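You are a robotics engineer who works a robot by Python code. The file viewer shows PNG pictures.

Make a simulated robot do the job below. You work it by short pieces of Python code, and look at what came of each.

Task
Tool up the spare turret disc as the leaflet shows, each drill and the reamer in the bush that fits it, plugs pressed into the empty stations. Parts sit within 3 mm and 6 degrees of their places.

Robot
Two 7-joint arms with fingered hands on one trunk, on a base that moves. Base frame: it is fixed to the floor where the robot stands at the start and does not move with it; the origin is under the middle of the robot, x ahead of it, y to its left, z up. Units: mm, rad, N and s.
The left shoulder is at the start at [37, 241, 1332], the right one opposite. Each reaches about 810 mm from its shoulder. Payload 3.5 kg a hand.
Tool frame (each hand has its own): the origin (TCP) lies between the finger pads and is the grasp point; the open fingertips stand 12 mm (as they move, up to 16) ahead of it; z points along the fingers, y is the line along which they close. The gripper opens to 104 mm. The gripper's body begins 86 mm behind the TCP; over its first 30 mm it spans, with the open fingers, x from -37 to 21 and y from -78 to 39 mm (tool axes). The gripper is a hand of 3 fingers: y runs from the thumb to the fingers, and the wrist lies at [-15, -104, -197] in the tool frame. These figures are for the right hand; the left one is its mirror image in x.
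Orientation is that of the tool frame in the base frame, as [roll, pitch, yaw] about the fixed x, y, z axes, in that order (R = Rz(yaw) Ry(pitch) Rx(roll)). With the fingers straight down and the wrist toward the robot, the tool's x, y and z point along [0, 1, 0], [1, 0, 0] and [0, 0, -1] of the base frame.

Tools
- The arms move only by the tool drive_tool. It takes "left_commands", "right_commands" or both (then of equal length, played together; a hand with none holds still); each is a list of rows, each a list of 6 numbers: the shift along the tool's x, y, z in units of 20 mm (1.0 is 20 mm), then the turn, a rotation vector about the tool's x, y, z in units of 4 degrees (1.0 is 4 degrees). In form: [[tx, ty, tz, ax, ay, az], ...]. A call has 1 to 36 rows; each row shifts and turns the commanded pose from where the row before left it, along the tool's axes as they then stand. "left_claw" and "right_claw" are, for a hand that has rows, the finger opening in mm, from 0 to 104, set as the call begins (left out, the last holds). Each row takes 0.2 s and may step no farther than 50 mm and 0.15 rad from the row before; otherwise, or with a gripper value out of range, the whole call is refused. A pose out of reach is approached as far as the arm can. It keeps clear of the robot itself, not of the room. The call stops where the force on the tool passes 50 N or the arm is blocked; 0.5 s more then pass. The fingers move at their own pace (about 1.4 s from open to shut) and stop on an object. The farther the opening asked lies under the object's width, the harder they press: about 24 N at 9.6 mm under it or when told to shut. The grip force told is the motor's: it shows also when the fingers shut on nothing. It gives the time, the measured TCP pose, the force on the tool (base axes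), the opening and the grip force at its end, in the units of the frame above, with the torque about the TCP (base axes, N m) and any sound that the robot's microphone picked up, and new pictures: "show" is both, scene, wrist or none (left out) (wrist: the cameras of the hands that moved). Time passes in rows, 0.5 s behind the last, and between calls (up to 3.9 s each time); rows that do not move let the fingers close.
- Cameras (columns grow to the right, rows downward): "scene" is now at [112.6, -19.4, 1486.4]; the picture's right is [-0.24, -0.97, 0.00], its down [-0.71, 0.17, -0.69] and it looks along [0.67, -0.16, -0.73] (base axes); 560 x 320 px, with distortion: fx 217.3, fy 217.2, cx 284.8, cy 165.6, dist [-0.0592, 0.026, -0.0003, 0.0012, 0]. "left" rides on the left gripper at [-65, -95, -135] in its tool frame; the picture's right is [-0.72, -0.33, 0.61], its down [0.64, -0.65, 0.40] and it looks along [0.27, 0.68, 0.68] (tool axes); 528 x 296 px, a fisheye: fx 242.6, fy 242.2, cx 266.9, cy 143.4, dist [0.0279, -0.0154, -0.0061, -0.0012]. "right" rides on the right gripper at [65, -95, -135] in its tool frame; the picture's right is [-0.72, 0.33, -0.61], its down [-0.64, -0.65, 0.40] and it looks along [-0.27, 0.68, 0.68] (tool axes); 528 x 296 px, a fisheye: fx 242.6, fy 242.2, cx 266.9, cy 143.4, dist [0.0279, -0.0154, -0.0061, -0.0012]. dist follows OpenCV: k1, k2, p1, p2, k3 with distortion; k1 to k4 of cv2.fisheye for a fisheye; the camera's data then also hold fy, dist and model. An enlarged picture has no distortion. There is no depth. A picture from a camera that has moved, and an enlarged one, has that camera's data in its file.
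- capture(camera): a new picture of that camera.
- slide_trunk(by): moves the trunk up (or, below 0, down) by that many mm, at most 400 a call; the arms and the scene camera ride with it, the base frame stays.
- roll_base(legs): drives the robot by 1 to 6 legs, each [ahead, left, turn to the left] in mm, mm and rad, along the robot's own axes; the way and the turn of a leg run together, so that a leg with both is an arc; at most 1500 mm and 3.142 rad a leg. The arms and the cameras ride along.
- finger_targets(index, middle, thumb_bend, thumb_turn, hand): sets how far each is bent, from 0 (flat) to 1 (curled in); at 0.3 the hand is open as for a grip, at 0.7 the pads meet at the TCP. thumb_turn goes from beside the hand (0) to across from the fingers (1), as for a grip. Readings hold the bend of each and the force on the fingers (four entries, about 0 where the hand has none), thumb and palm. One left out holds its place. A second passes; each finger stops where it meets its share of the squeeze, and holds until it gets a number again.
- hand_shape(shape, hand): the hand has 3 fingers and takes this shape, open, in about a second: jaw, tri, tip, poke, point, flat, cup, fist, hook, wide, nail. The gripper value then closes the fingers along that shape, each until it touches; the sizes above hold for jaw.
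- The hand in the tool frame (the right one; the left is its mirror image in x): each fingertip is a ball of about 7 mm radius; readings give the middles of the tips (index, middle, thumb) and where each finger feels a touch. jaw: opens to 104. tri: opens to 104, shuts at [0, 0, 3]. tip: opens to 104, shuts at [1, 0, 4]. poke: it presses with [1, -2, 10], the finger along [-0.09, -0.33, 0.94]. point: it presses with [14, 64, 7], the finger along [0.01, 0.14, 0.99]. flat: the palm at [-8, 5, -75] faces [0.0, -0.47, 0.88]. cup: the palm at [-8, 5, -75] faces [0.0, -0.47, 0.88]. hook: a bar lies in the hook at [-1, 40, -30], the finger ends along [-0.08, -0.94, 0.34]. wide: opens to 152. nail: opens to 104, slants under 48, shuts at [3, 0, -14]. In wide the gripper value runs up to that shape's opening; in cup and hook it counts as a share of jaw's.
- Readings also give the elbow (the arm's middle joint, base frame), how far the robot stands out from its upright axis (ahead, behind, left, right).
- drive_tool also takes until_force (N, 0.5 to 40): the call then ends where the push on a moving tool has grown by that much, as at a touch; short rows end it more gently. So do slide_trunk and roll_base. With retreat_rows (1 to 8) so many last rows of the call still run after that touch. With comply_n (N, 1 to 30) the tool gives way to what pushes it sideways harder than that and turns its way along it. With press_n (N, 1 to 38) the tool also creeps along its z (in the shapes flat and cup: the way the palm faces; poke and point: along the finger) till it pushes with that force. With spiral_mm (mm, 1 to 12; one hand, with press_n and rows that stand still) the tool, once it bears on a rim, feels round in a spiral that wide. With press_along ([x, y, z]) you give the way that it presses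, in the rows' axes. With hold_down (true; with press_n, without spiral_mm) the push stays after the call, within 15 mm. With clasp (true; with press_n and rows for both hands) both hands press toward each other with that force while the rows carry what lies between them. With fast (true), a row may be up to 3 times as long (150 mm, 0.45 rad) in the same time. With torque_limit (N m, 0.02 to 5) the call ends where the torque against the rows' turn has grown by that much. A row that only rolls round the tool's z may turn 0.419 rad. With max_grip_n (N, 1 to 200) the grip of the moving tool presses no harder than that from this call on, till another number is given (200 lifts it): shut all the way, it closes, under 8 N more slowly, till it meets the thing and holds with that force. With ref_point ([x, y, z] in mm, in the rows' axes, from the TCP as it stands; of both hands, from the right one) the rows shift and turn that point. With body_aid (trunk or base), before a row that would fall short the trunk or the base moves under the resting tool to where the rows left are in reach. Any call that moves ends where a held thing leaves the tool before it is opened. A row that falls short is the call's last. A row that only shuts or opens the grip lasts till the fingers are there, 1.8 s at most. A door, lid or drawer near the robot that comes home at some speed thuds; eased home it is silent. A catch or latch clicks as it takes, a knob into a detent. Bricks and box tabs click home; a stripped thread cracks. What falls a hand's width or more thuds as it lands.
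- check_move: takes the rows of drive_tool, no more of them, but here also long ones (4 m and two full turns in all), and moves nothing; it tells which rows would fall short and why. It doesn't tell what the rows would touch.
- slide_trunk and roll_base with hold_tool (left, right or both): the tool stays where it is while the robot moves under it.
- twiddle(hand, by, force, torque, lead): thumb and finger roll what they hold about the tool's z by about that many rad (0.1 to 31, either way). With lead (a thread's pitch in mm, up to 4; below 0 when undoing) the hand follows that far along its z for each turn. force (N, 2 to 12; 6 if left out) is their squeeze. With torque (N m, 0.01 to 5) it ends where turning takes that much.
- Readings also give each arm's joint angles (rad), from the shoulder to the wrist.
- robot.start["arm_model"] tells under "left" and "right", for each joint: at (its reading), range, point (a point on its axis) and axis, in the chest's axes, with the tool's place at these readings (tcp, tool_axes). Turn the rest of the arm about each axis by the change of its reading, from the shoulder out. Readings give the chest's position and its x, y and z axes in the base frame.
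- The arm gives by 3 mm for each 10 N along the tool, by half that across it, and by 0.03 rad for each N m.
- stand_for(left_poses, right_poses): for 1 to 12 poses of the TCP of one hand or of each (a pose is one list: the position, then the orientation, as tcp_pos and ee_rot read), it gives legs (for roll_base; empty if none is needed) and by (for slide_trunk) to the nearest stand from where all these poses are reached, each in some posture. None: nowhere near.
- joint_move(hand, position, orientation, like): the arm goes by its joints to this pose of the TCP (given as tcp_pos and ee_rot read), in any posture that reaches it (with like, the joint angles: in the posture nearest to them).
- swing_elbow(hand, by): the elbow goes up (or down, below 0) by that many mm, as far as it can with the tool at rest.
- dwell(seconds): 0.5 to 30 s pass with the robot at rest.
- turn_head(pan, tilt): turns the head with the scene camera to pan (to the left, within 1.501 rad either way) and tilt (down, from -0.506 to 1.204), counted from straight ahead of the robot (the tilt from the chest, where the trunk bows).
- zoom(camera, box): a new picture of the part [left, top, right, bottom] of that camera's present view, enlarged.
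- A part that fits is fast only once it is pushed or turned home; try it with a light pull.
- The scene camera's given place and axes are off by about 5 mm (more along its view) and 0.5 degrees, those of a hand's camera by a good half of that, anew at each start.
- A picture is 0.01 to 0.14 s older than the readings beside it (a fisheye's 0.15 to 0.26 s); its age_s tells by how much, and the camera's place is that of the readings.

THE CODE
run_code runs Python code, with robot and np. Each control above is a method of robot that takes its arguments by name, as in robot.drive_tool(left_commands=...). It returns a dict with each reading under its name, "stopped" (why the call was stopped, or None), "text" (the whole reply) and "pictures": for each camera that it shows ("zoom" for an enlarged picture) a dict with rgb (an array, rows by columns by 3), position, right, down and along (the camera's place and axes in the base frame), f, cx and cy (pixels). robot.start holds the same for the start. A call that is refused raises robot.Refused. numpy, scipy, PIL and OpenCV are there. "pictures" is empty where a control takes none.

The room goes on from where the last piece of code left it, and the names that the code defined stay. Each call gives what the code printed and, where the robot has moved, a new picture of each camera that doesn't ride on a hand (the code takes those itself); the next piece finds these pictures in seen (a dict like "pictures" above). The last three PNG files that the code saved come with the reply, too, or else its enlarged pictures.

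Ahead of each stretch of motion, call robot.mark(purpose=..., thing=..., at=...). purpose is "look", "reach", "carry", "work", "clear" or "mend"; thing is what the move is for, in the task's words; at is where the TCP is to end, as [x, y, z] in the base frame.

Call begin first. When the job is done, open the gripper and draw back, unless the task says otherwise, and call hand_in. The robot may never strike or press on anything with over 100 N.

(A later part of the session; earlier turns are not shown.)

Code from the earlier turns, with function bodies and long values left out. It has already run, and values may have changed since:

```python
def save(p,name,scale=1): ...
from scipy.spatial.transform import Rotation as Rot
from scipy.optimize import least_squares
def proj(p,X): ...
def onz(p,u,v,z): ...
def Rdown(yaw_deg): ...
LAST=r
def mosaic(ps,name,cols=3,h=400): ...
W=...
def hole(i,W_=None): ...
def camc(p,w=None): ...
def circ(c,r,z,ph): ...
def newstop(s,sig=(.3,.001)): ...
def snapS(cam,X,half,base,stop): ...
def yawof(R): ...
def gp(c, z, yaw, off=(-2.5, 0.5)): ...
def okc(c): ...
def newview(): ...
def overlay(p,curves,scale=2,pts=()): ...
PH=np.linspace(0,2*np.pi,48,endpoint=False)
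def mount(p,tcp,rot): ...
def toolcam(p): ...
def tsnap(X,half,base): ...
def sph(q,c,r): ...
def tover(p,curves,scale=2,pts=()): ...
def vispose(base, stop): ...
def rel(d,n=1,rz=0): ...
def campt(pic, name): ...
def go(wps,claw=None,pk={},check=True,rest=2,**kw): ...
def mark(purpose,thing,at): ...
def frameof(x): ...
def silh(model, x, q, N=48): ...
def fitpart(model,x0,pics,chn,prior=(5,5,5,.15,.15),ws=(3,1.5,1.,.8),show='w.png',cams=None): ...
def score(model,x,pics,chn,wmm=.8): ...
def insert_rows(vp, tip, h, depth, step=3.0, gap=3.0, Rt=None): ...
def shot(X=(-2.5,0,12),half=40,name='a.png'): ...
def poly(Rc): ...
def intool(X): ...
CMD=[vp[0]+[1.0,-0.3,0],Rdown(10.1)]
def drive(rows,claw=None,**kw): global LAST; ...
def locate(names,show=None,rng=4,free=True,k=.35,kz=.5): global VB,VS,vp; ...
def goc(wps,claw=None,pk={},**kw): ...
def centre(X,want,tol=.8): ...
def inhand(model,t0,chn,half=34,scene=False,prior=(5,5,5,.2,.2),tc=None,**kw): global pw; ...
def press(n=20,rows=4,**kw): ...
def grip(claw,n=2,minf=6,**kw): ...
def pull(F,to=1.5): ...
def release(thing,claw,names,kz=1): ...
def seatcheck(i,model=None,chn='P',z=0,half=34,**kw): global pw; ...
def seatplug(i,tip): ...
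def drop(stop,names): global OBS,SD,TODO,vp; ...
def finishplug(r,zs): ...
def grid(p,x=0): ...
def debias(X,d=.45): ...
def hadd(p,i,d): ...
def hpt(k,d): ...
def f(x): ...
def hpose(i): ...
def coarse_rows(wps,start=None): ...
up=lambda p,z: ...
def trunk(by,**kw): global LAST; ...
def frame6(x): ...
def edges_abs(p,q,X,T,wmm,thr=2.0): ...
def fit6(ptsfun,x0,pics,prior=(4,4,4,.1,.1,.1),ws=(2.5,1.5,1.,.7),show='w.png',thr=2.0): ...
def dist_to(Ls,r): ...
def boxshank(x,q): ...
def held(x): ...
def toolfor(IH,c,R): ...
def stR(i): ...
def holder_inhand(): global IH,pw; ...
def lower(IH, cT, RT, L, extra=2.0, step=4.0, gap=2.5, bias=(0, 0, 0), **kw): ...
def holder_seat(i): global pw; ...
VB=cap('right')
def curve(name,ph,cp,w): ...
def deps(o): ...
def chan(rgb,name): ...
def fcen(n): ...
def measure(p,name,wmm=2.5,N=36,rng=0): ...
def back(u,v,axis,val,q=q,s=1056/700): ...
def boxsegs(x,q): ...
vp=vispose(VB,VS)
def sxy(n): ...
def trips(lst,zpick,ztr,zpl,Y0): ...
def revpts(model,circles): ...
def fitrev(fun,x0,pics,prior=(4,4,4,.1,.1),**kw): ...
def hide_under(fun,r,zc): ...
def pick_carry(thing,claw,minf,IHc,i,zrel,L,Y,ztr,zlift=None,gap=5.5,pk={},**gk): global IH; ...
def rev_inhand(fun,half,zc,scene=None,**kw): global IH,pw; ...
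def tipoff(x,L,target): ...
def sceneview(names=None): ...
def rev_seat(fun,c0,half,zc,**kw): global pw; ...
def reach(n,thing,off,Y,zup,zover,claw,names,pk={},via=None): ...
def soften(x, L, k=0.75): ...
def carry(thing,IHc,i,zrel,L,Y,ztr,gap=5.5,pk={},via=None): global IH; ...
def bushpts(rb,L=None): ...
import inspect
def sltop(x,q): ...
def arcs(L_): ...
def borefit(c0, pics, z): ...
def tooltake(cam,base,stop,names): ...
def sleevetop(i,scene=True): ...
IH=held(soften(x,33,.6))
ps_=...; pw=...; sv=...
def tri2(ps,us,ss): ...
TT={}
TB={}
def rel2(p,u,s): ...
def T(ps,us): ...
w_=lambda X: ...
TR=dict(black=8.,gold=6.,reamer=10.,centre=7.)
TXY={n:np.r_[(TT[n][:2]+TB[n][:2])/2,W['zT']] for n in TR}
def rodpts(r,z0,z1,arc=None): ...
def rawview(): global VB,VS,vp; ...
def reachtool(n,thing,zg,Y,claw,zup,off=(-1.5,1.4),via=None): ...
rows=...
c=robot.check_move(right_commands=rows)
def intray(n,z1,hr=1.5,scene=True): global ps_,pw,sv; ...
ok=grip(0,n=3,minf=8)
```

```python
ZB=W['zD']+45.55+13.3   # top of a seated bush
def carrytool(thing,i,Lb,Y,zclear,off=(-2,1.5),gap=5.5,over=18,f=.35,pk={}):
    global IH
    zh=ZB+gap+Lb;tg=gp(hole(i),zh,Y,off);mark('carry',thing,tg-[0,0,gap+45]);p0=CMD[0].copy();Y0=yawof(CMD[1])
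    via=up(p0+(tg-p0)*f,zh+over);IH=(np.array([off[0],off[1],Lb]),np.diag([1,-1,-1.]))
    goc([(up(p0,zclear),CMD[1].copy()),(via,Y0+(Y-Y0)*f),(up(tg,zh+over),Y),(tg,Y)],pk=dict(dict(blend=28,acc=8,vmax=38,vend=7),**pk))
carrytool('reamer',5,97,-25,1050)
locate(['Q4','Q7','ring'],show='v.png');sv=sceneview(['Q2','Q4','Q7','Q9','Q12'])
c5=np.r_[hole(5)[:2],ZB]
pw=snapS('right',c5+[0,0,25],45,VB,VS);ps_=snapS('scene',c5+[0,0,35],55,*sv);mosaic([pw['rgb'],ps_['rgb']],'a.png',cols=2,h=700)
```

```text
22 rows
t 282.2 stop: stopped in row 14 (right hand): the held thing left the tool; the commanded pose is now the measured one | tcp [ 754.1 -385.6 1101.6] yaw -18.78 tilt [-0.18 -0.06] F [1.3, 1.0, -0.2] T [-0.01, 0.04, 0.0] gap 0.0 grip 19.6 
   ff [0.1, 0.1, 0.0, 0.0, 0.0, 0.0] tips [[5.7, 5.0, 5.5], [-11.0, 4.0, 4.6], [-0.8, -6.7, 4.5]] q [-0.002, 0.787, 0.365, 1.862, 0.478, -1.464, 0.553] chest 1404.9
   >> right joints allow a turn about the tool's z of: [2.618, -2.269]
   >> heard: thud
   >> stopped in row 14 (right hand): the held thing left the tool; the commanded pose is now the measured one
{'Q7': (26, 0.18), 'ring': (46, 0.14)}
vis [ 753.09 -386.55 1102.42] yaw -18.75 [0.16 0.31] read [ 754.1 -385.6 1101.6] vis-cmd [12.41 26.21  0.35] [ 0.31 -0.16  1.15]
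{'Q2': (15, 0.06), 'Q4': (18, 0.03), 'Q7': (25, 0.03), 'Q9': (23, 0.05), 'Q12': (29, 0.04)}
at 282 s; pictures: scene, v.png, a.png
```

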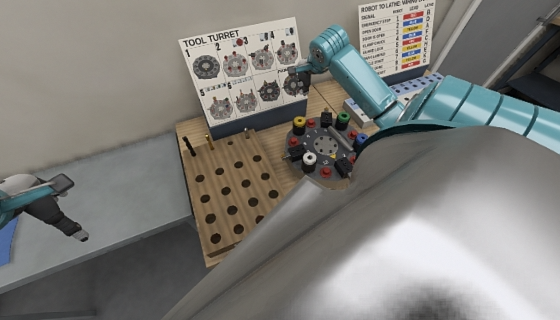

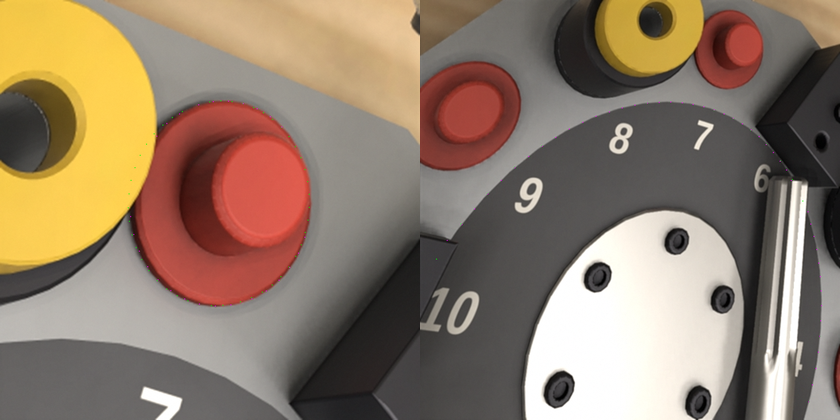

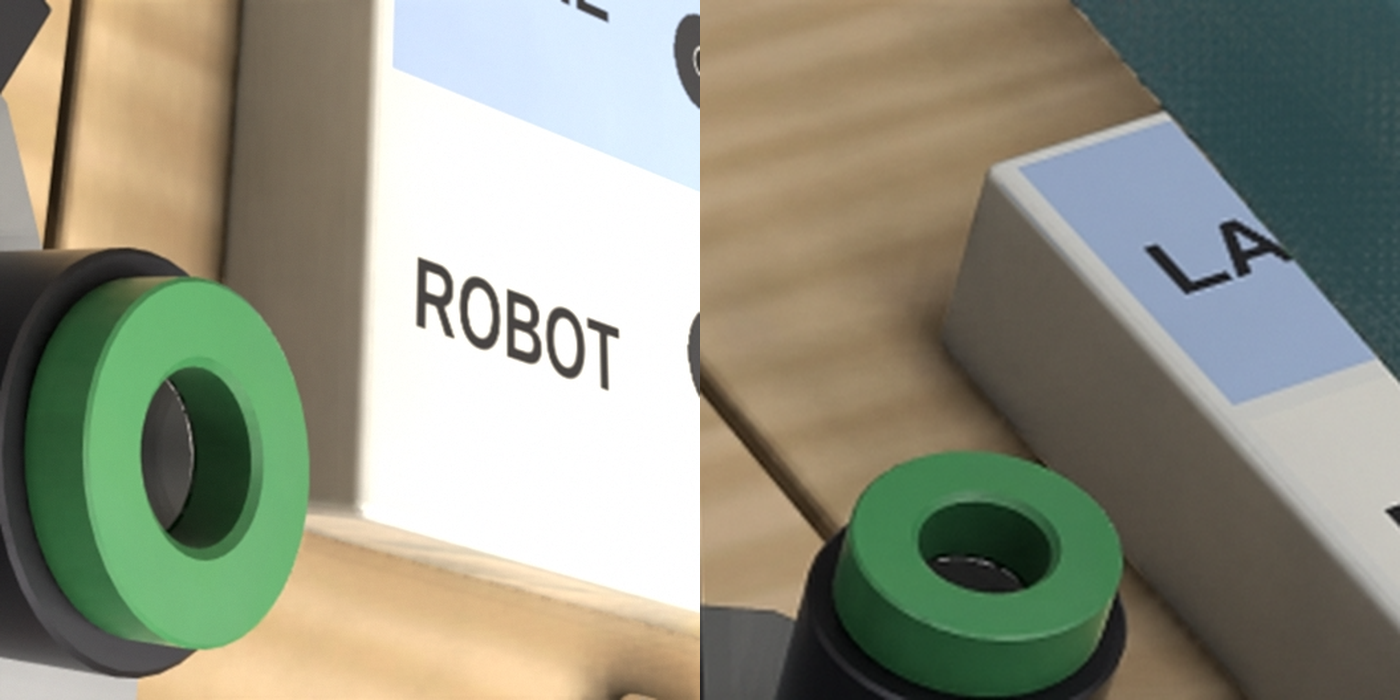

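```python
print(LAST['text'])
CMD[0]=vp[0].copy();CMD[1]=vp[1].copy()
cD=np.array([W['dx'],W['dy'],W['zD']+15])
pS=snapS('scene',cD,135,*sv);save(pS,'a.png',3)
pW=snapS('right',cD+[0,-40,0],130,VB,VS);save(pW,'b.png',2);save(VB,'c.png',2)
```

```text
t: 282.2
left_tcp_pos: [597.8, 235.1, 1174.7]
left_ee_rot: [-3.14, 0.0, 1.898]
left_ft_force: [0.1, -0.5, 1.3]
left_wrist_torque: [-0.03, 0.04, 0.02]
left_finger_gap: 103.8
left_grip_force: 0.0
left_shape: jaw
left_bend: [0.3, 0.3, 0.3, 0.97]
left_finger forces: [0.0, 0.0, 0.0, 0.0, 0.0, 0.0]
left_fingertips: [[-6.1, 57.8, 3.3], [11.1, 58.8, 3.6], [0.1, -58.7, 2.8]]
left_joint angles: [0.738, 0.243, -0.7, 2.065, 0.248, -1.951, 0.796]
left_elbow: [328.2, 356.0, 1199.0]
right_tcp_pos: [754.1, -385.6, 1101.6]
right_ee_rot: [-3.139, 0.002, 1.243]
right_ft_force: [1.3, 1.0, -0.2]
right_wrist_torque: [-0.01, 0.04, 0.0]
right_finger_gap: 0.0
right_grip_force: 19.6
right_shape: jaw
right_bend: [0.7, 0.71, 0.7, 1.0]
right_finger forces: [0.1, 0.1, 0.0, 0.0, 0.0, 0.0]
right_fingertips: [[5.7, 5.0, 5.5], [-11.0, 4.0, 4.6], [-0.8, -6.7, 4.5]]
right_joint angles: [-0.002, 0.787, 0.365, 1.862, 0.478, -1.464, 0.553]
right_elbow: [392.9, -418.7, 1196.9]
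right joints allow a turn about the tool's z of: [2.618, -2.269]
trunk travel left (down, up): [-499.0, 255.0]
robot x, y, heading: [196.1, 2.9, 0.327]
stands out: [530.0, 240.0, 363.0, 587.0]
chest position: [207.1, 4.8, 1404.9]
chest axes: [[0.9466, 0.3214, -0.0245], [-0.3215, 0.9469, -0.0009], [0.0229, 0.0087, 0.9997]]
head pan, tilt: [-0.852, 0.977]
heard: thud
stopped in row 14 (right hand): the held thing left the tool; the commanded pose is now the measured one
at 282 s; pictures: a.png, b.png, c.png
```

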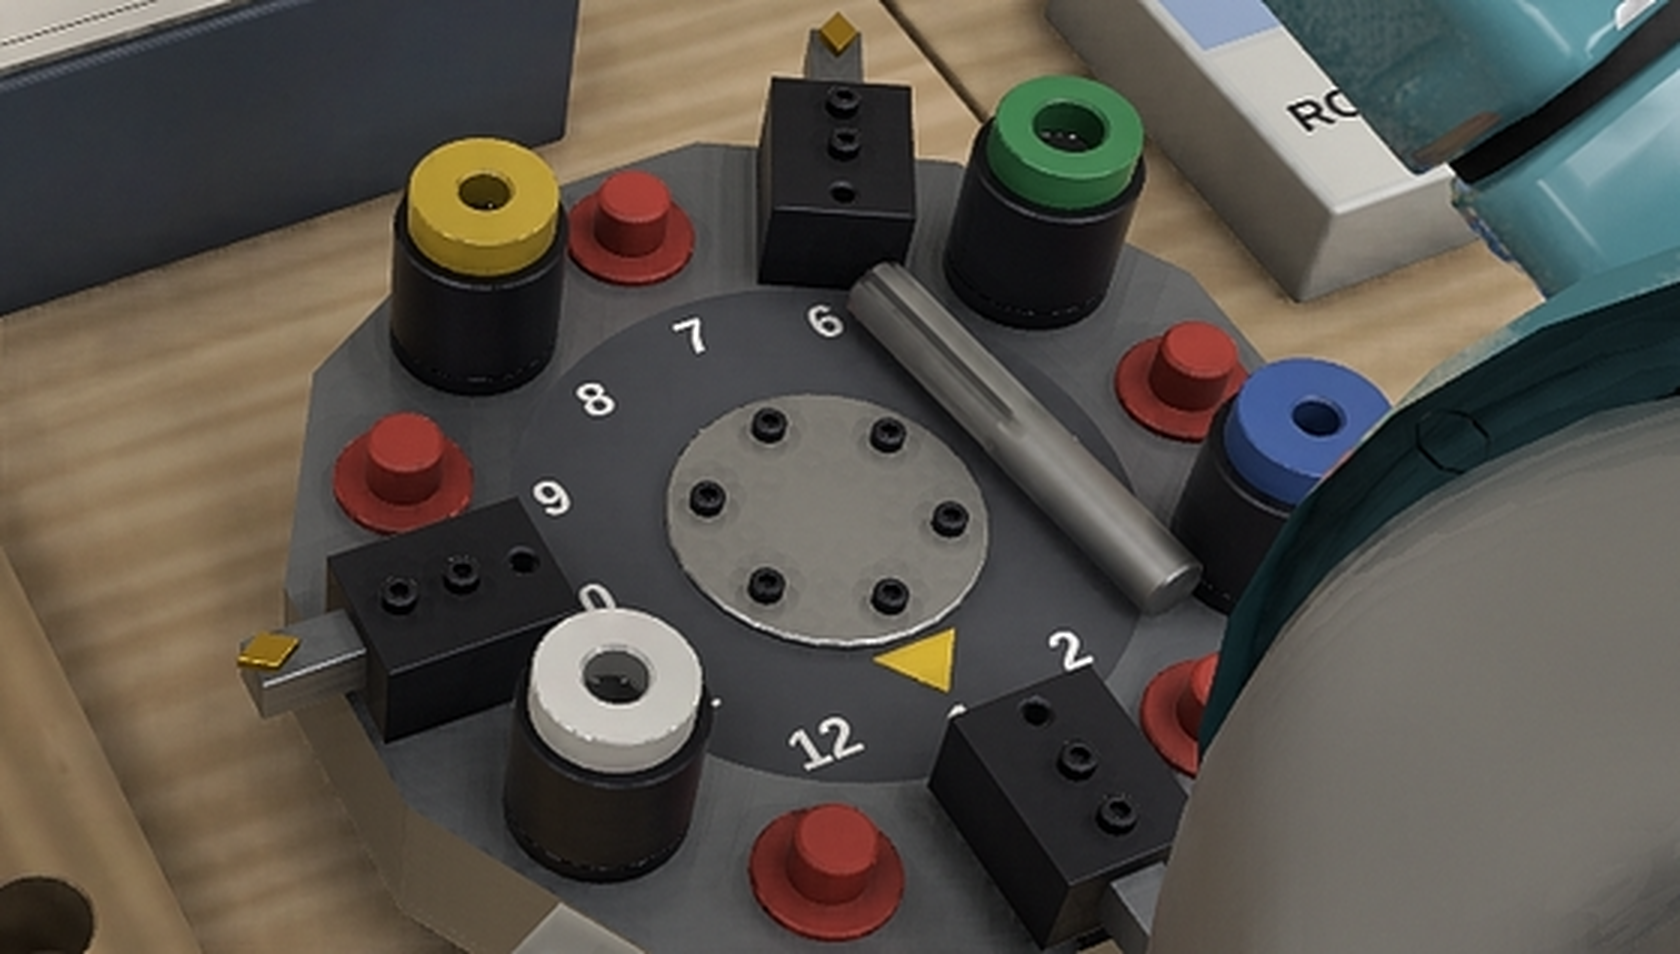

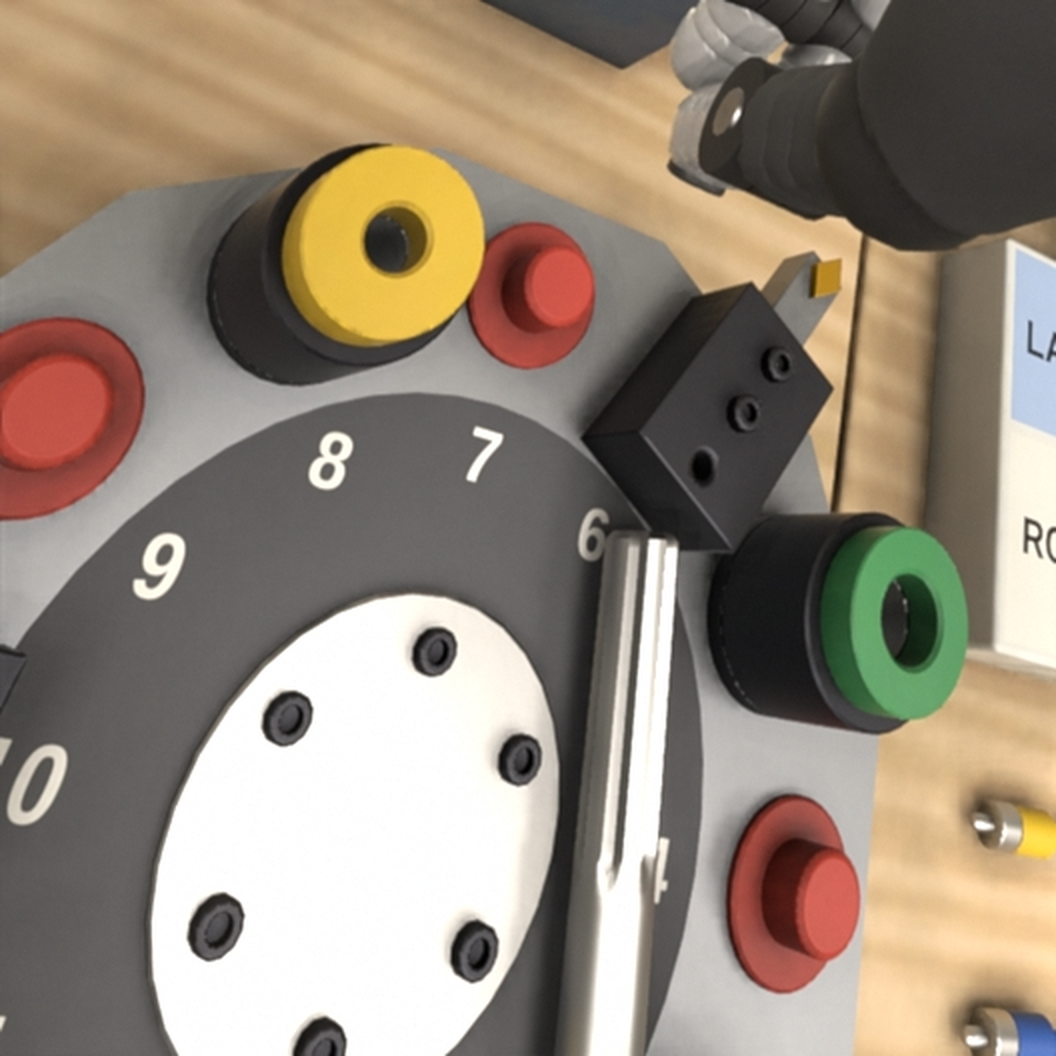

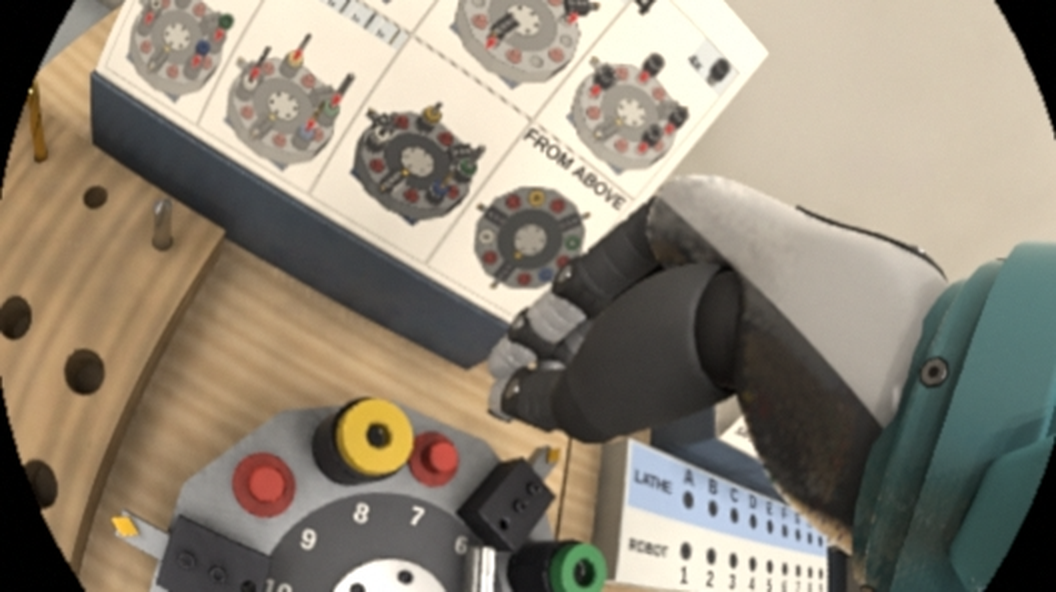

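```python
zc=W['zD']+.5+10
qS=camc(pS);qW=camc(pW)
eF=onz(qS,875/3,285/3,zc);eS=onz(qS,1172/3,588/3,zc);print(eF,eS,np.linalg.norm(eF-eS))
h1=snapS('scene',TXY['reamer'],20,*sv);h2=snapS('right',TXY['reamer'],20,VB,VS)
cs=[circ(TXY['reamer'][:2],r,W['zT'],PH) for r in (10,12)]
mosaic([overlay(h1,cs),overlay(h2,cs)],'a.png',cols=2,h=600)
pS2=snapS('scene',(eF+eS)/2,60,*sv);pW2=snapS('right',(eF+eS)/2+[25,0,0],55,VB,VS);save(pS2,'b.png',3);save(pW2,'c.png',2)
```

```text
[ 700.85 -486.56  933.19] [ 568.49 -488.79  933.19] 132.37010856797536
at 282 s; pictures: a.png, b.png, c.png
```

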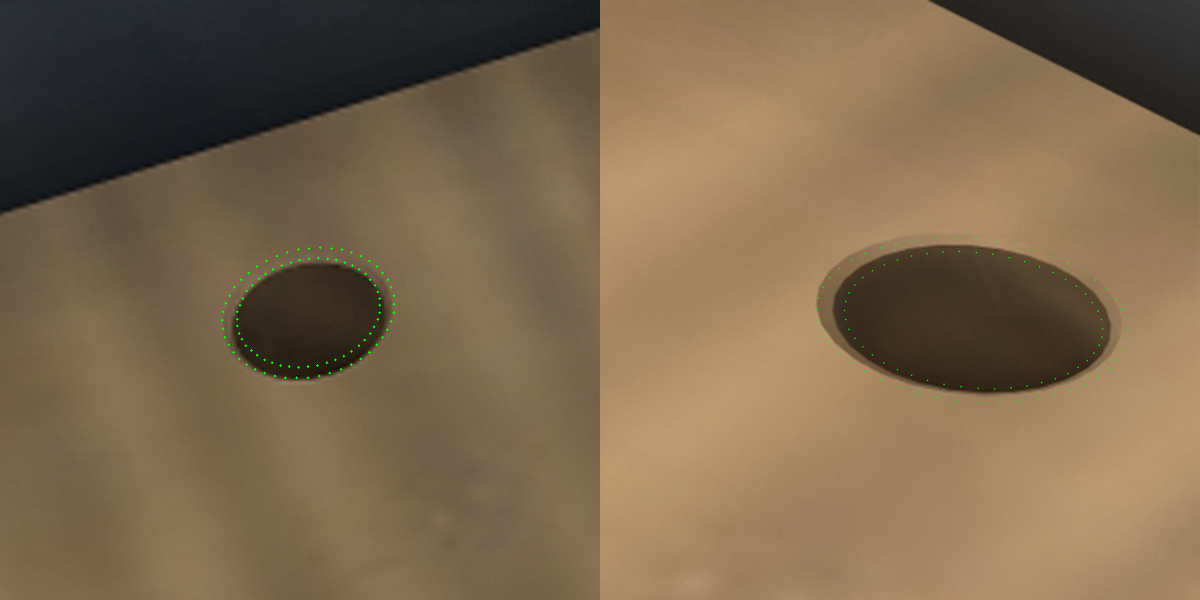

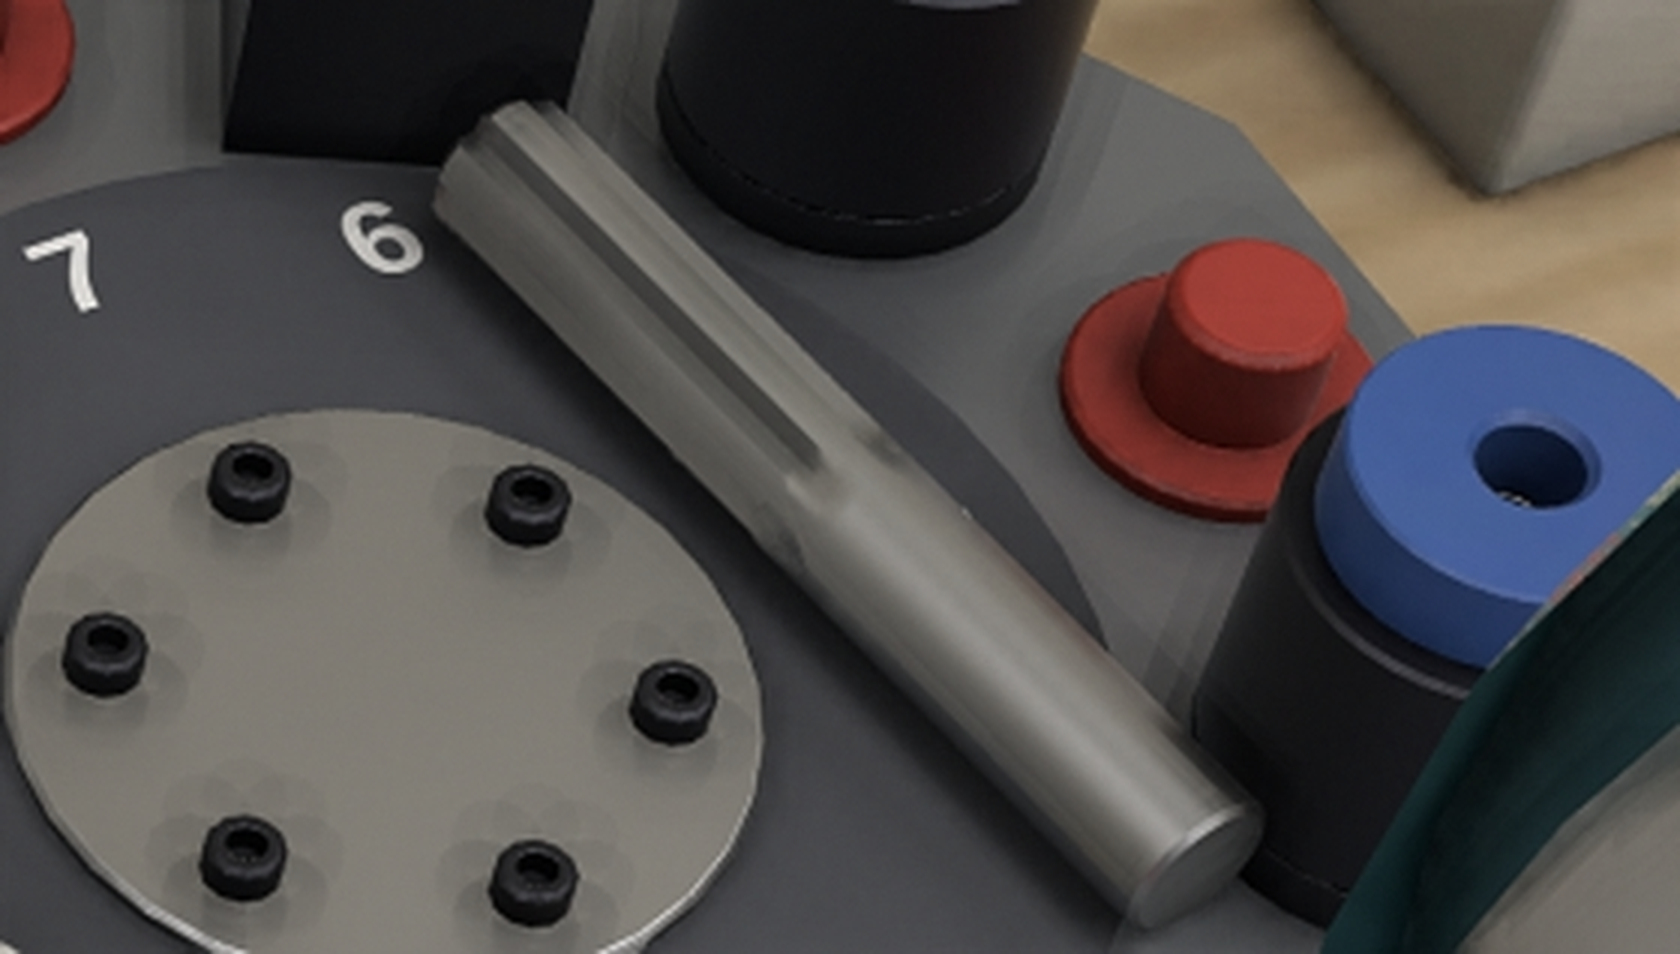

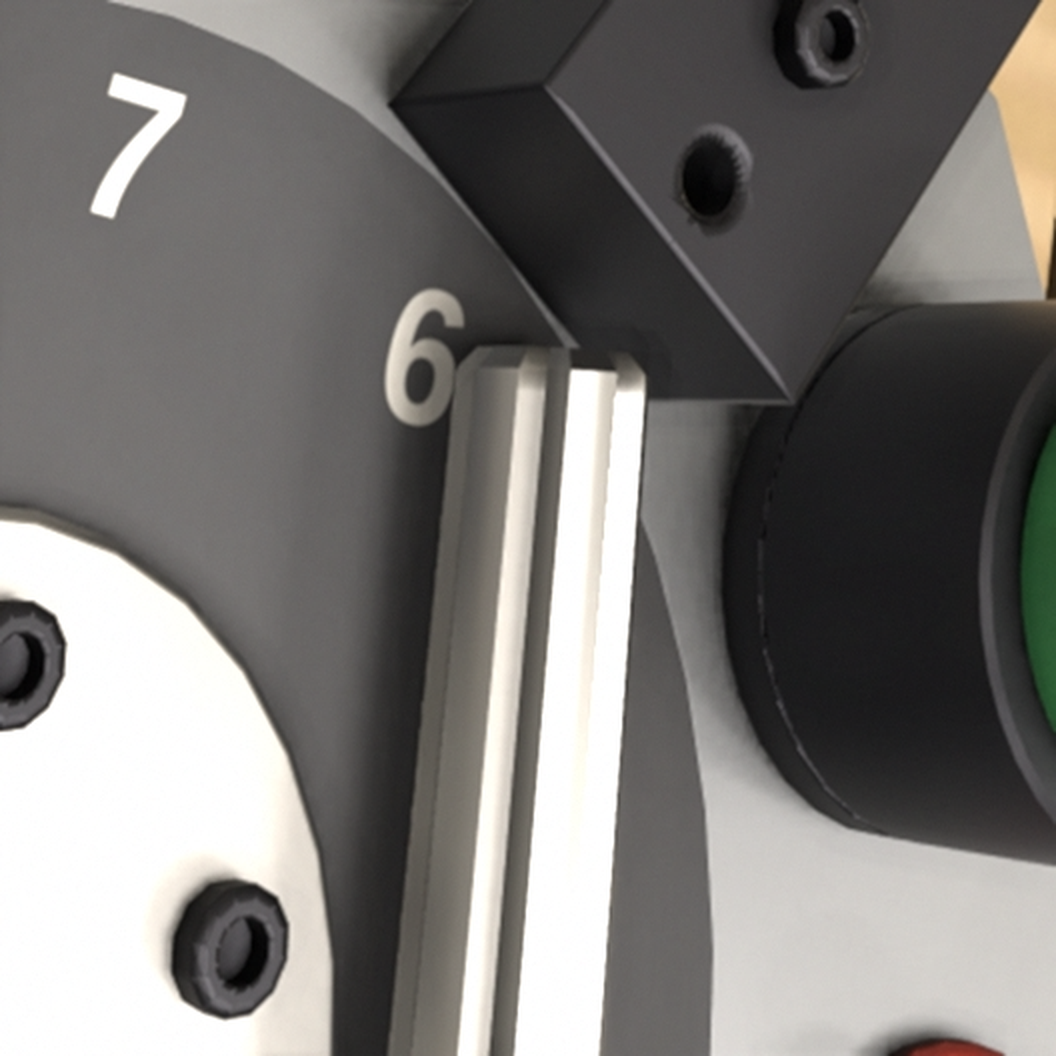

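```python
am=robot.start['arm_model']['right'];print(am)
# lying reamer: side lines + ends
def lying(p):  # p: cx,cy,heading
    u=np.array([np.cos(p[2]),np.sin(p[2]),0]);return np.array([p[0],p[1],zc]),u
def sidelines(c,u,r,q,ss):
    v=q['position']-c;v=v-u*(v@u);d=np.linalg.norm(v);v/=d;w=np.cross(u,v);cb=r/d;sb=np.sqrt(1-cb*cb)
    return np.concatenate([c+np.outer(ss,u)+r*(cb*v+sg*sb*w) for sg in (1,-1)])
def fitrod(c,u,r,pics,sss,prior=(3,3,.05,.05),ws=(2.,1.2,.8),show='w.png',thr=2.):
    # axis through c along u; 4 unknowns across the axis
    u=u/np.linalg.norm(u);e1=np.cross(u,[0,0,1.]) if abs(u[2])<.7 else np.cross([0,1.,0],u);e1/=np.linalg.norm(e1);e2=np.cross(u,e1)
    ax=lambda x:(c+x[0]*e1+x[1]*e2,(u+x[2]*e1+x[3]*e2)/np.linalg.norm(u+x[2]*e1+x[3]*e2))
    x=np.zeros(4);qs=[camc(p) for p in pics]
    for wmm in ws:
        D=[]
        for p,q,ss in zip(pics,qs,sss):
            S=sidelines(*ax(x),r,q,ss);ob,n,sc,ok=edges_abs(p,q,S,np.tile(ax(x)[1],(len(S),1)),wmm,thr);D.append((q,ss,ob,n,sc,ok))
        f=lambda x:np.concatenate([(((proj(q,sidelines(*ax(x),r,q,ss))-ob)*n).sum(1)/sc)[ok] for q,ss,ob,n,sc,ok in D]+[.3*x/np.array(prior)])
        s=least_squares(f,x,loss='cauchy',f_scale=max(.15,wmm/6),x_scale=[1,1,.02,.02]);x=s.x
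    sd=.3*np.sqrt(np.diag(np.linalg.inv(s.jac.T@s.jac)));print('rod',ax(x)[0],np.round(ax(x)[1],4),'sd',sd[:2],np.degrees(sd[2:]),'n',[int(d[5].sum()) for d in D],'med',round(float(np.median(np.abs(s.fun[:-4]))),2))
    if show: mosaic([overlay(p,[sidelines(*ax(x),r,q,ss)],pts=d[2][d[5]]) for p,q,ss,d in zip(pics,qs,sss,D)],show,cols=len(pics),h=700)
    return ax(x)
pS3=snapS('scene',(eF+eS)/2,75,*sv)
rc,ru=fitrod((eF+eS)/2,eF-eS,10,[pS3,pW2],[np.arange(-60,60,2.),np.arange(0,60,2.)],prior=(3,.5,.05,.005))
q2=camc(pS2)
for nm,u,z in [('screw',(527,493),9),('screw',(674,688),9),('screw',(250,470),9),('screw',(533,869),9)]: print(nm,onz(q2,u[0]/3,u[1]/3,W['zD']+z))
print('screw top',T([pS2,pW2],[np.array([528,492])/3,np.array([240,953])/2]),'shank end',onz(q2,1199/3,868/3,rc[2]))
```

```text
{'at': [0.86132, 0.72745, -0.31625, 2.24292, 0.8402, -2.00713, 0.71733], 'range': [[-1.15192, 2.96706], [-0.40143, 2.56563], [-2.56563, 2.56563], [0.03491, 2.51327], [-2.86234, 2.86234], [-2.00713, 2.00713], [-3.00197, 3.00197]], 'point': [[20.0, -173.5, 0.0], [20.0, -240.5, 0.0], [71.3, -300.7, -44.0], [213.2, -434.4, -129.9], [262.5, -392.1, -62.5], [310.6, -279.3, 81.8], [345.8, -279.3, 39.5]], 'axis': [[0.0, -1.0, 0.0], [-0.6514, 0.0, -0.7587], [0.5666, -0.665, -0.4865], [-0.277, -0.7098, 0.6476], [0.2544, 0.5958, 0.7618], [0.5052, -0.7535, 0.4207], [0.6399, 0.0, -0.7685]], 'slides': [False, False, False, False, False, False, False], 'tcp': [424.5, -264.2, -110.2], 'tool_axes': [[0.0, 1.0, 0.0], [0.9988, 0.0, 0.0485], [0.0485, 0.0, -0.9988]]}
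rod [ 634.67 -487.93  932.96] [1.   0.03 0.  ] sd [0.71 0.97] [0.25 0.31] n [112, 20] med 0.17
screw [ 654.11 -456.57  931.69]
screw [ 620.58 -453.27  931.69]
screw [ 673.98 -429.38  931.69]
screw [ 606.89 -422.12  931.69]
screw top (array([ 655.13, -458.09,  930.2 ]), np.float64(0.23155146749069053)) shank end [ 567.51 -489.03  932.96]
at 282 s; pictures: w.png
```

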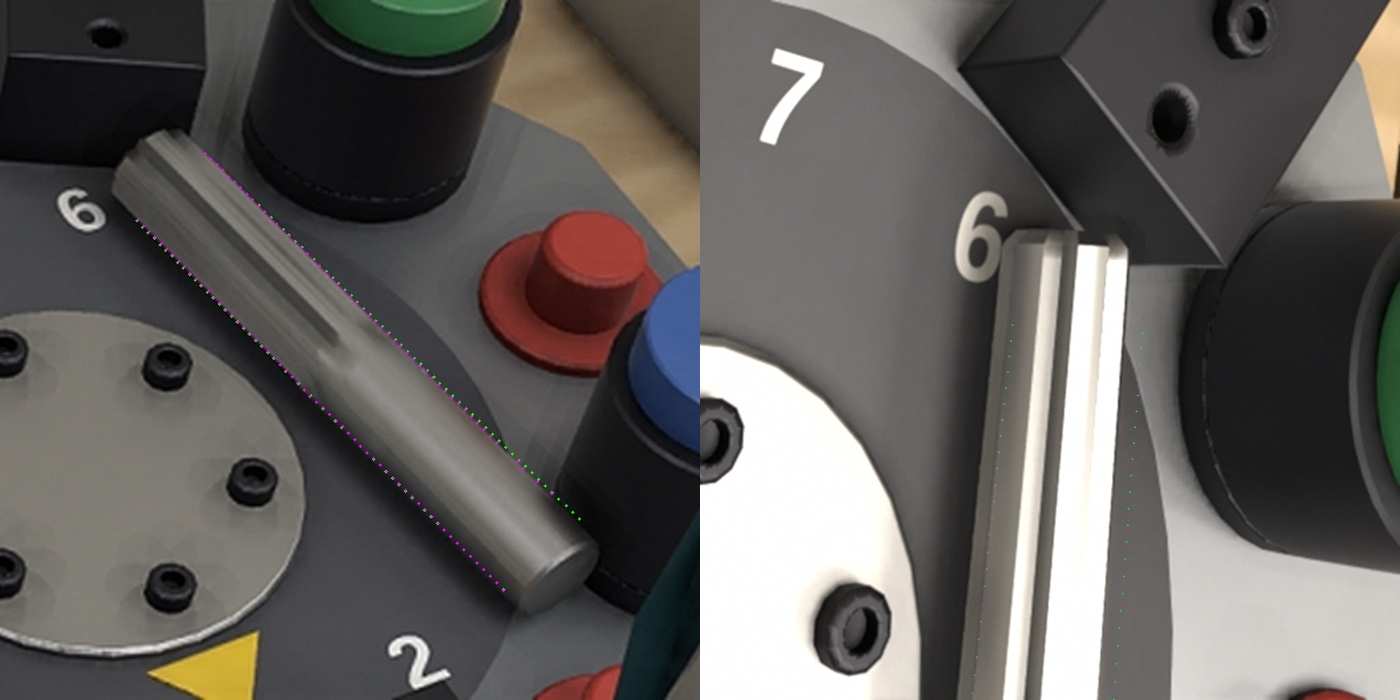

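```python
drop(VS,['Q7','ring','Q4'])
locate(['Q7','Q9','Q4','ring'],show='v.png',free=False);sv=sceneview(['Q2','Q4','Q7','Q9','Q12'])
pS3=snapS('scene',(eF+eS)/2,75,*sv);pW2=snapS('right',(eF+eS)/2+[15,0,0],60,VB,VS)
rc,ru=fitrod((eF+eS)/2,eF-eS,10,[pS3,pW2],[np.arange(-60,60,2.),np.arange(-20,60,2.)],prior=(3,.5,.05,.005))
```

```text
{'Q7': (26, 0.09), 'Q9': (36, 0.09), 'ring': (46, 0.11)}
vis [ 753.07 -386.31 1102.62] yaw -18.75 [0.15 0.32] read [ 754.1 -385.6 1101.6] vis-cmd [-0.02  0.24  0.2 ] [ 0.01  0.   -0.  ]
{'Q2': (15, 0.07), 'Q4': (18, 0.03), 'Q7': (25, 0.03), 'Q9': (23, 0.05), 'Q12': (29, 0.05)}
rod [ 634.67 -487.83  933.11] [1.   0.03 0.  ] sd [0.34 0.48] [0.29 0.37] n [113, 25] med 0.17
at 282 s; pictures: v.png, w.png
```

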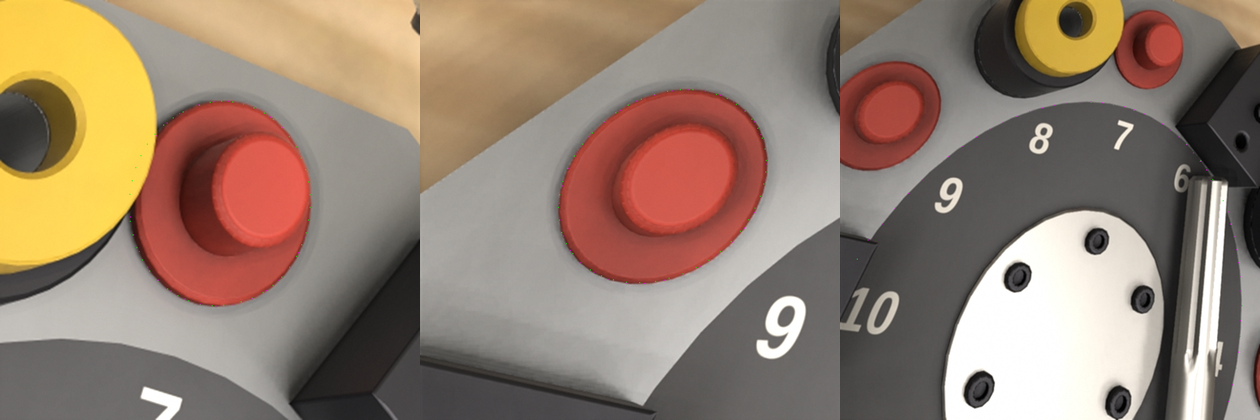

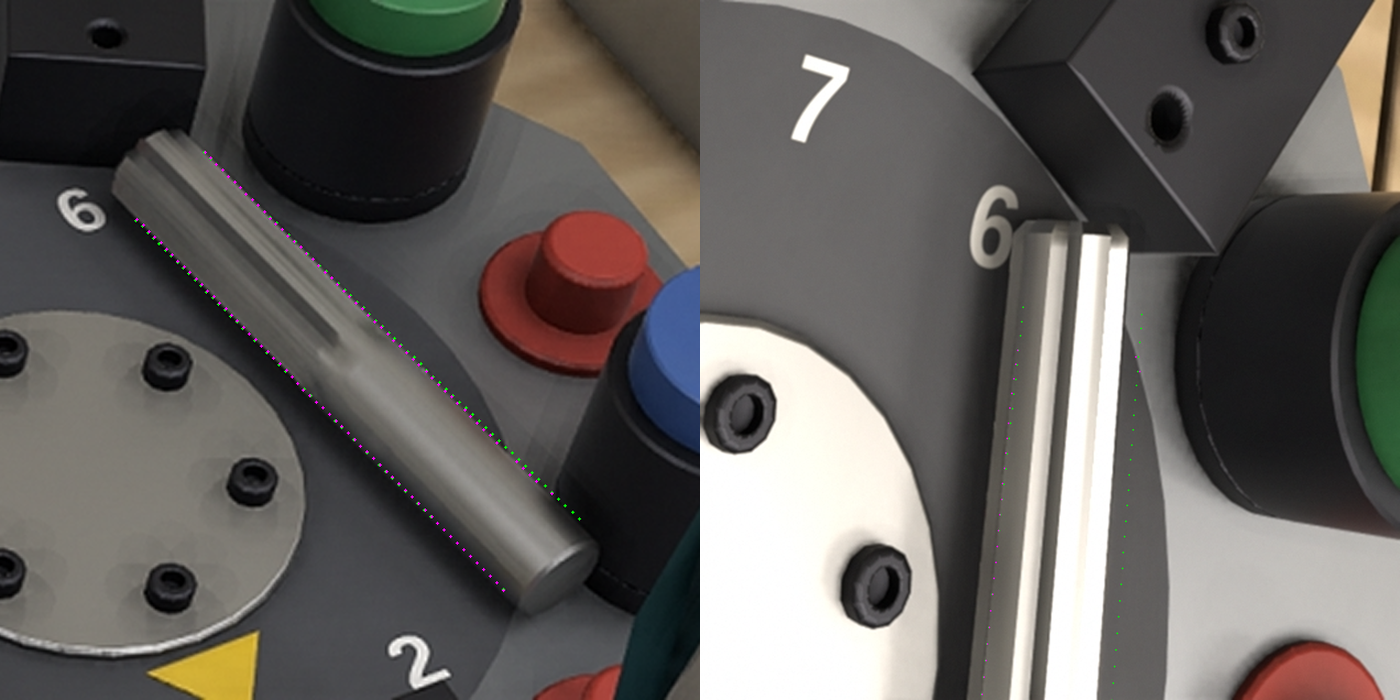

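```python
c_=np.array([622,-488,933.])
pA=snapS('scene',c_,25,*sv);pB=snapS('right',c_+[0,12,0],30,VB,VS)
r1=fitrod(rc,ru,10,[pB],[np.arange(-35,0,1.)],prior=(3,.3,.005,.005),ws=(3,2,1),show=None)
r2=fitrod(rc,ru,10,[pA],[np.arange(-35,0,1.)],prior=(3,.3,.005,.005),ws=(2,1.,.6),show=None)
mosaic([overlay(pA,[sidelines(*r2,10,camc(pA),np.arange(-40,20,2.))]),overlay(pB,[sidelines(*r1,10,camc(pB),np.arange(-40,20,2.))])],'w.png',cols=2,h=800)
```

```text
rod [ 634.67 -487.83  933.11] [1.   0.03 0.  ] sd [3.  0.3] [0.29 0.29] n [0] med nan
rod [ 634.66 -487.49  933.06] [1.   0.03 0.  ] sd [0.31 0.37] [0.28 0.31] n [62] med 0.17
at 282 s; pictures: w.png
```

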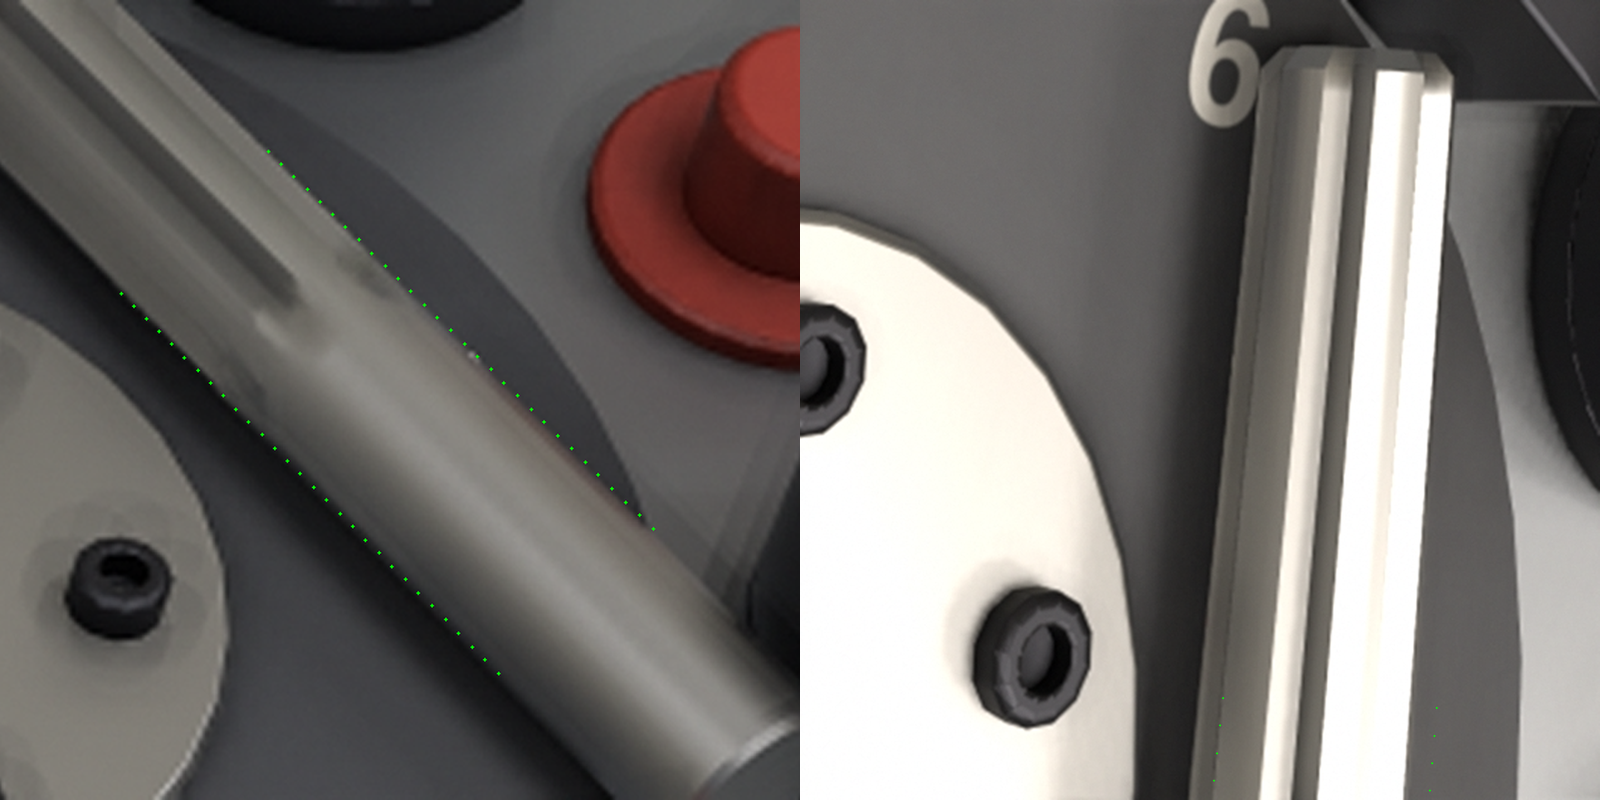

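```python
rc=np.array([634.66,-487.4,933.0]);ru=np.array([1,.027,0]);ru/=np.linalg.norm(ru)
def Rpick(a):
    a=np.radians(a);dn=np.array([0,0,-1.]);xt=ru*np.cos(a)+dn*np.sin(a);zt=dn*np.cos(a)-ru*np.sin(a);return np.c_[xt,np.cross(zt,xt),zt]
def Rplace(a,psi):
    # turn that stands the reamer (ru) up, then a yaw
    R0=Rot.from_rotvec(np.cross(ru,[0,0,1.])*np.pi/2).as_matrix();return Rot.from_euler('z',psi,degrees=True).as_matrix()@R0@Rpick(a)
def crows(wps,start=None,split=1):
    p,R=start or (CMD[0],CMD[1]);rows=[]
    for q,R2 in wps:
        R2=Rdown(R2) if np.isscalar(R2) else R2;q=np.array(q,float);rows.append([float(v) for v in np.r_[R.T@(q-p)/20,np.degrees(Rot.from_matrix(R.T@R2).as_rotvec())/4]]);p,R=q,R2
    return rows
def FK(q,chest=None):
    pts=np.array(am['point'],float);ax=np.array(am['axis'],float);R=np.eye(3);t=np.zeros(3);J=[]
    for i in range(7):
        p=R@pts[i]+t;a=R@ax[i];J.append(p);Ri=Rot.from_rotvec(a/np.linalg.norm(a)*(q[i]-am['at'][i])).as_matrix();R=Ri@R;t=Ri@(t-p)+p
    C=np.array(LAST['chest axes']).T;c=np.array(LAST['chest position'])+(0 if chest is None else np.array([0,0,chest]))
    return C@(R@am['tcp']+t)+c,C@R@np.array(am['tool_axes']).T,np.array(J)@C.T+c
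print(FK(LAST['right_joint angles']),LAST['right_tcp_pos'],vp[1])
for a in (10,):
  for psi in (0,20,40,60):
    g=rc+ru*5-Rpick(a)[:,2]*3.5;h=np.r_[hole(5)[:2],0]
    wps=[(up(g,1020),Rpick(a)),(g,Rpick(a)),(up(g,1000),Rpick(a)),(up(h,1075),Rplace(a,psi)),(up(h,1060),Rplace(a,psi)),(up(h,1020),Rplace(a,psi))]
    c=robot.check_move(right_commands=crows(wps));print(a,psi,okc(c),c['text'][:420])
```

```text
(array([ 753.81, -385.18, 1100.64]), array([[ 0.32,  0.95, -0.  ],
       [ 0.95, -0.32,  0.  ],
       [-0.  , -0.  , -1.  ]]), array([[ 281.81, -153.06, 1404.57],
       [ 303.35, -216.5 , 1404.63],
       [ 322.42, -277.8 , 1340.82],
       [ 394.68, -418.91, 1198.51],
       [ 486.01, -414.23, 1218.48],
       [ 650.75, -365.79, 1298.3 ],
       [ 681.94, -376.46, 1254.23]])) [754.1, -385.6, 1101.6] [[ 0.32  0.95  0.  ]
 [ 0.95 -0.32  0.01]
 [ 0.01  0.   -1.  ]]
10 0 True every row is in reach
right fingertips at the last pose, as now bent (base frame): [[693.0, -538.0, 1027.0], [690.0, -540.0, 1008.0], [691.0, -535.0, 1018.0]]
10 20 True every row is in reach
right fingertips at the last pose, as now bent (base frame): [[694.0, -537.0, 1027.0], [691.0, -539.0, 1008.0], [690.0, -534.0, 1018.0]]
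10 40 True every row is in reach
right fingertips at the last pose, as now bent (base frame): [[694.0, -535.0, 1027.0], [692.0, -538.0, 1008.0], [689.0, -534.0, 1018.0]]
10 60 False right hand would fall short: row 6 (row 6: the arm is stretched; short by 41.0 mm and 0.0 rad; the last pose is in reach with the trunk moved by -150.0 mm; with body_aid the robot looks for a place from which the rows are in reach)
right fingertips at the last pose, as now bent (base frame): [[693.0, -534.0, 1027.0], [692.0, -537.0, 1008.0], [688.0, -534.0, 1018.0]]
at 282 s; pictures: scene
```

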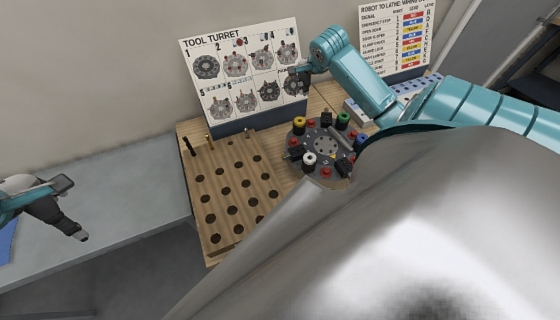

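```python
RP=Rpick(10);gA=rc+ru*3.5-RP[:,2]*3.5
mark('mend','reamer',gA)
goc([(up(gA,1025),RP),(gA+[0,0,7],RP)],claw=33,pk=dict(blend=30,acc=10,vend=6,wmax=.125))
locate(['Q4','Q7','ring'],show='v.png');save(VB,'a.png',2);print('axis in tool',intool(rc+ru*3.5),vp[1].T@ru)
```

```text
19 rows
t 286.4 stop: None | tcp [ 636.6 -486.2  944.7] yaw -88.58 tilt [-10.14  -0.51] F [0.6, 0.7, -0.1] T [0.0, 0.0, 0.0] gap 31.4 grip 0.0 
   ff [0.0, 0.0, 0.0, 0.0, 0.0, 0.1] tips [[6.0, 22.5, 3.7], [-10.8, 24.3, 3.7], [0.1, -23.5, 2.9]] q [0.017, 0.52, 0.342, 1.459, -0.176, -1.733, 1.382] chest 1404.4
   >> right joints allow a turn about the tool's z of: [1.222, -2.793]
{'Q4': (12, 0.14), 'Q7': (29, 0.05), 'ring': (53, 0.05)}
vis [ 637.72 -485.94  944.2 ] yaw -88.59 [-10.13  -0.54] read [ 636.6 -486.2  944.7] vis-cmd [-1.05  1.35  0.76] [-0.3   0.18 -0.14]
axis in tool [ 2.38  1.32 10.96] [ 0.98 -0.   -0.18]
at 286 s; pictures: scene, v.png, a.png
```

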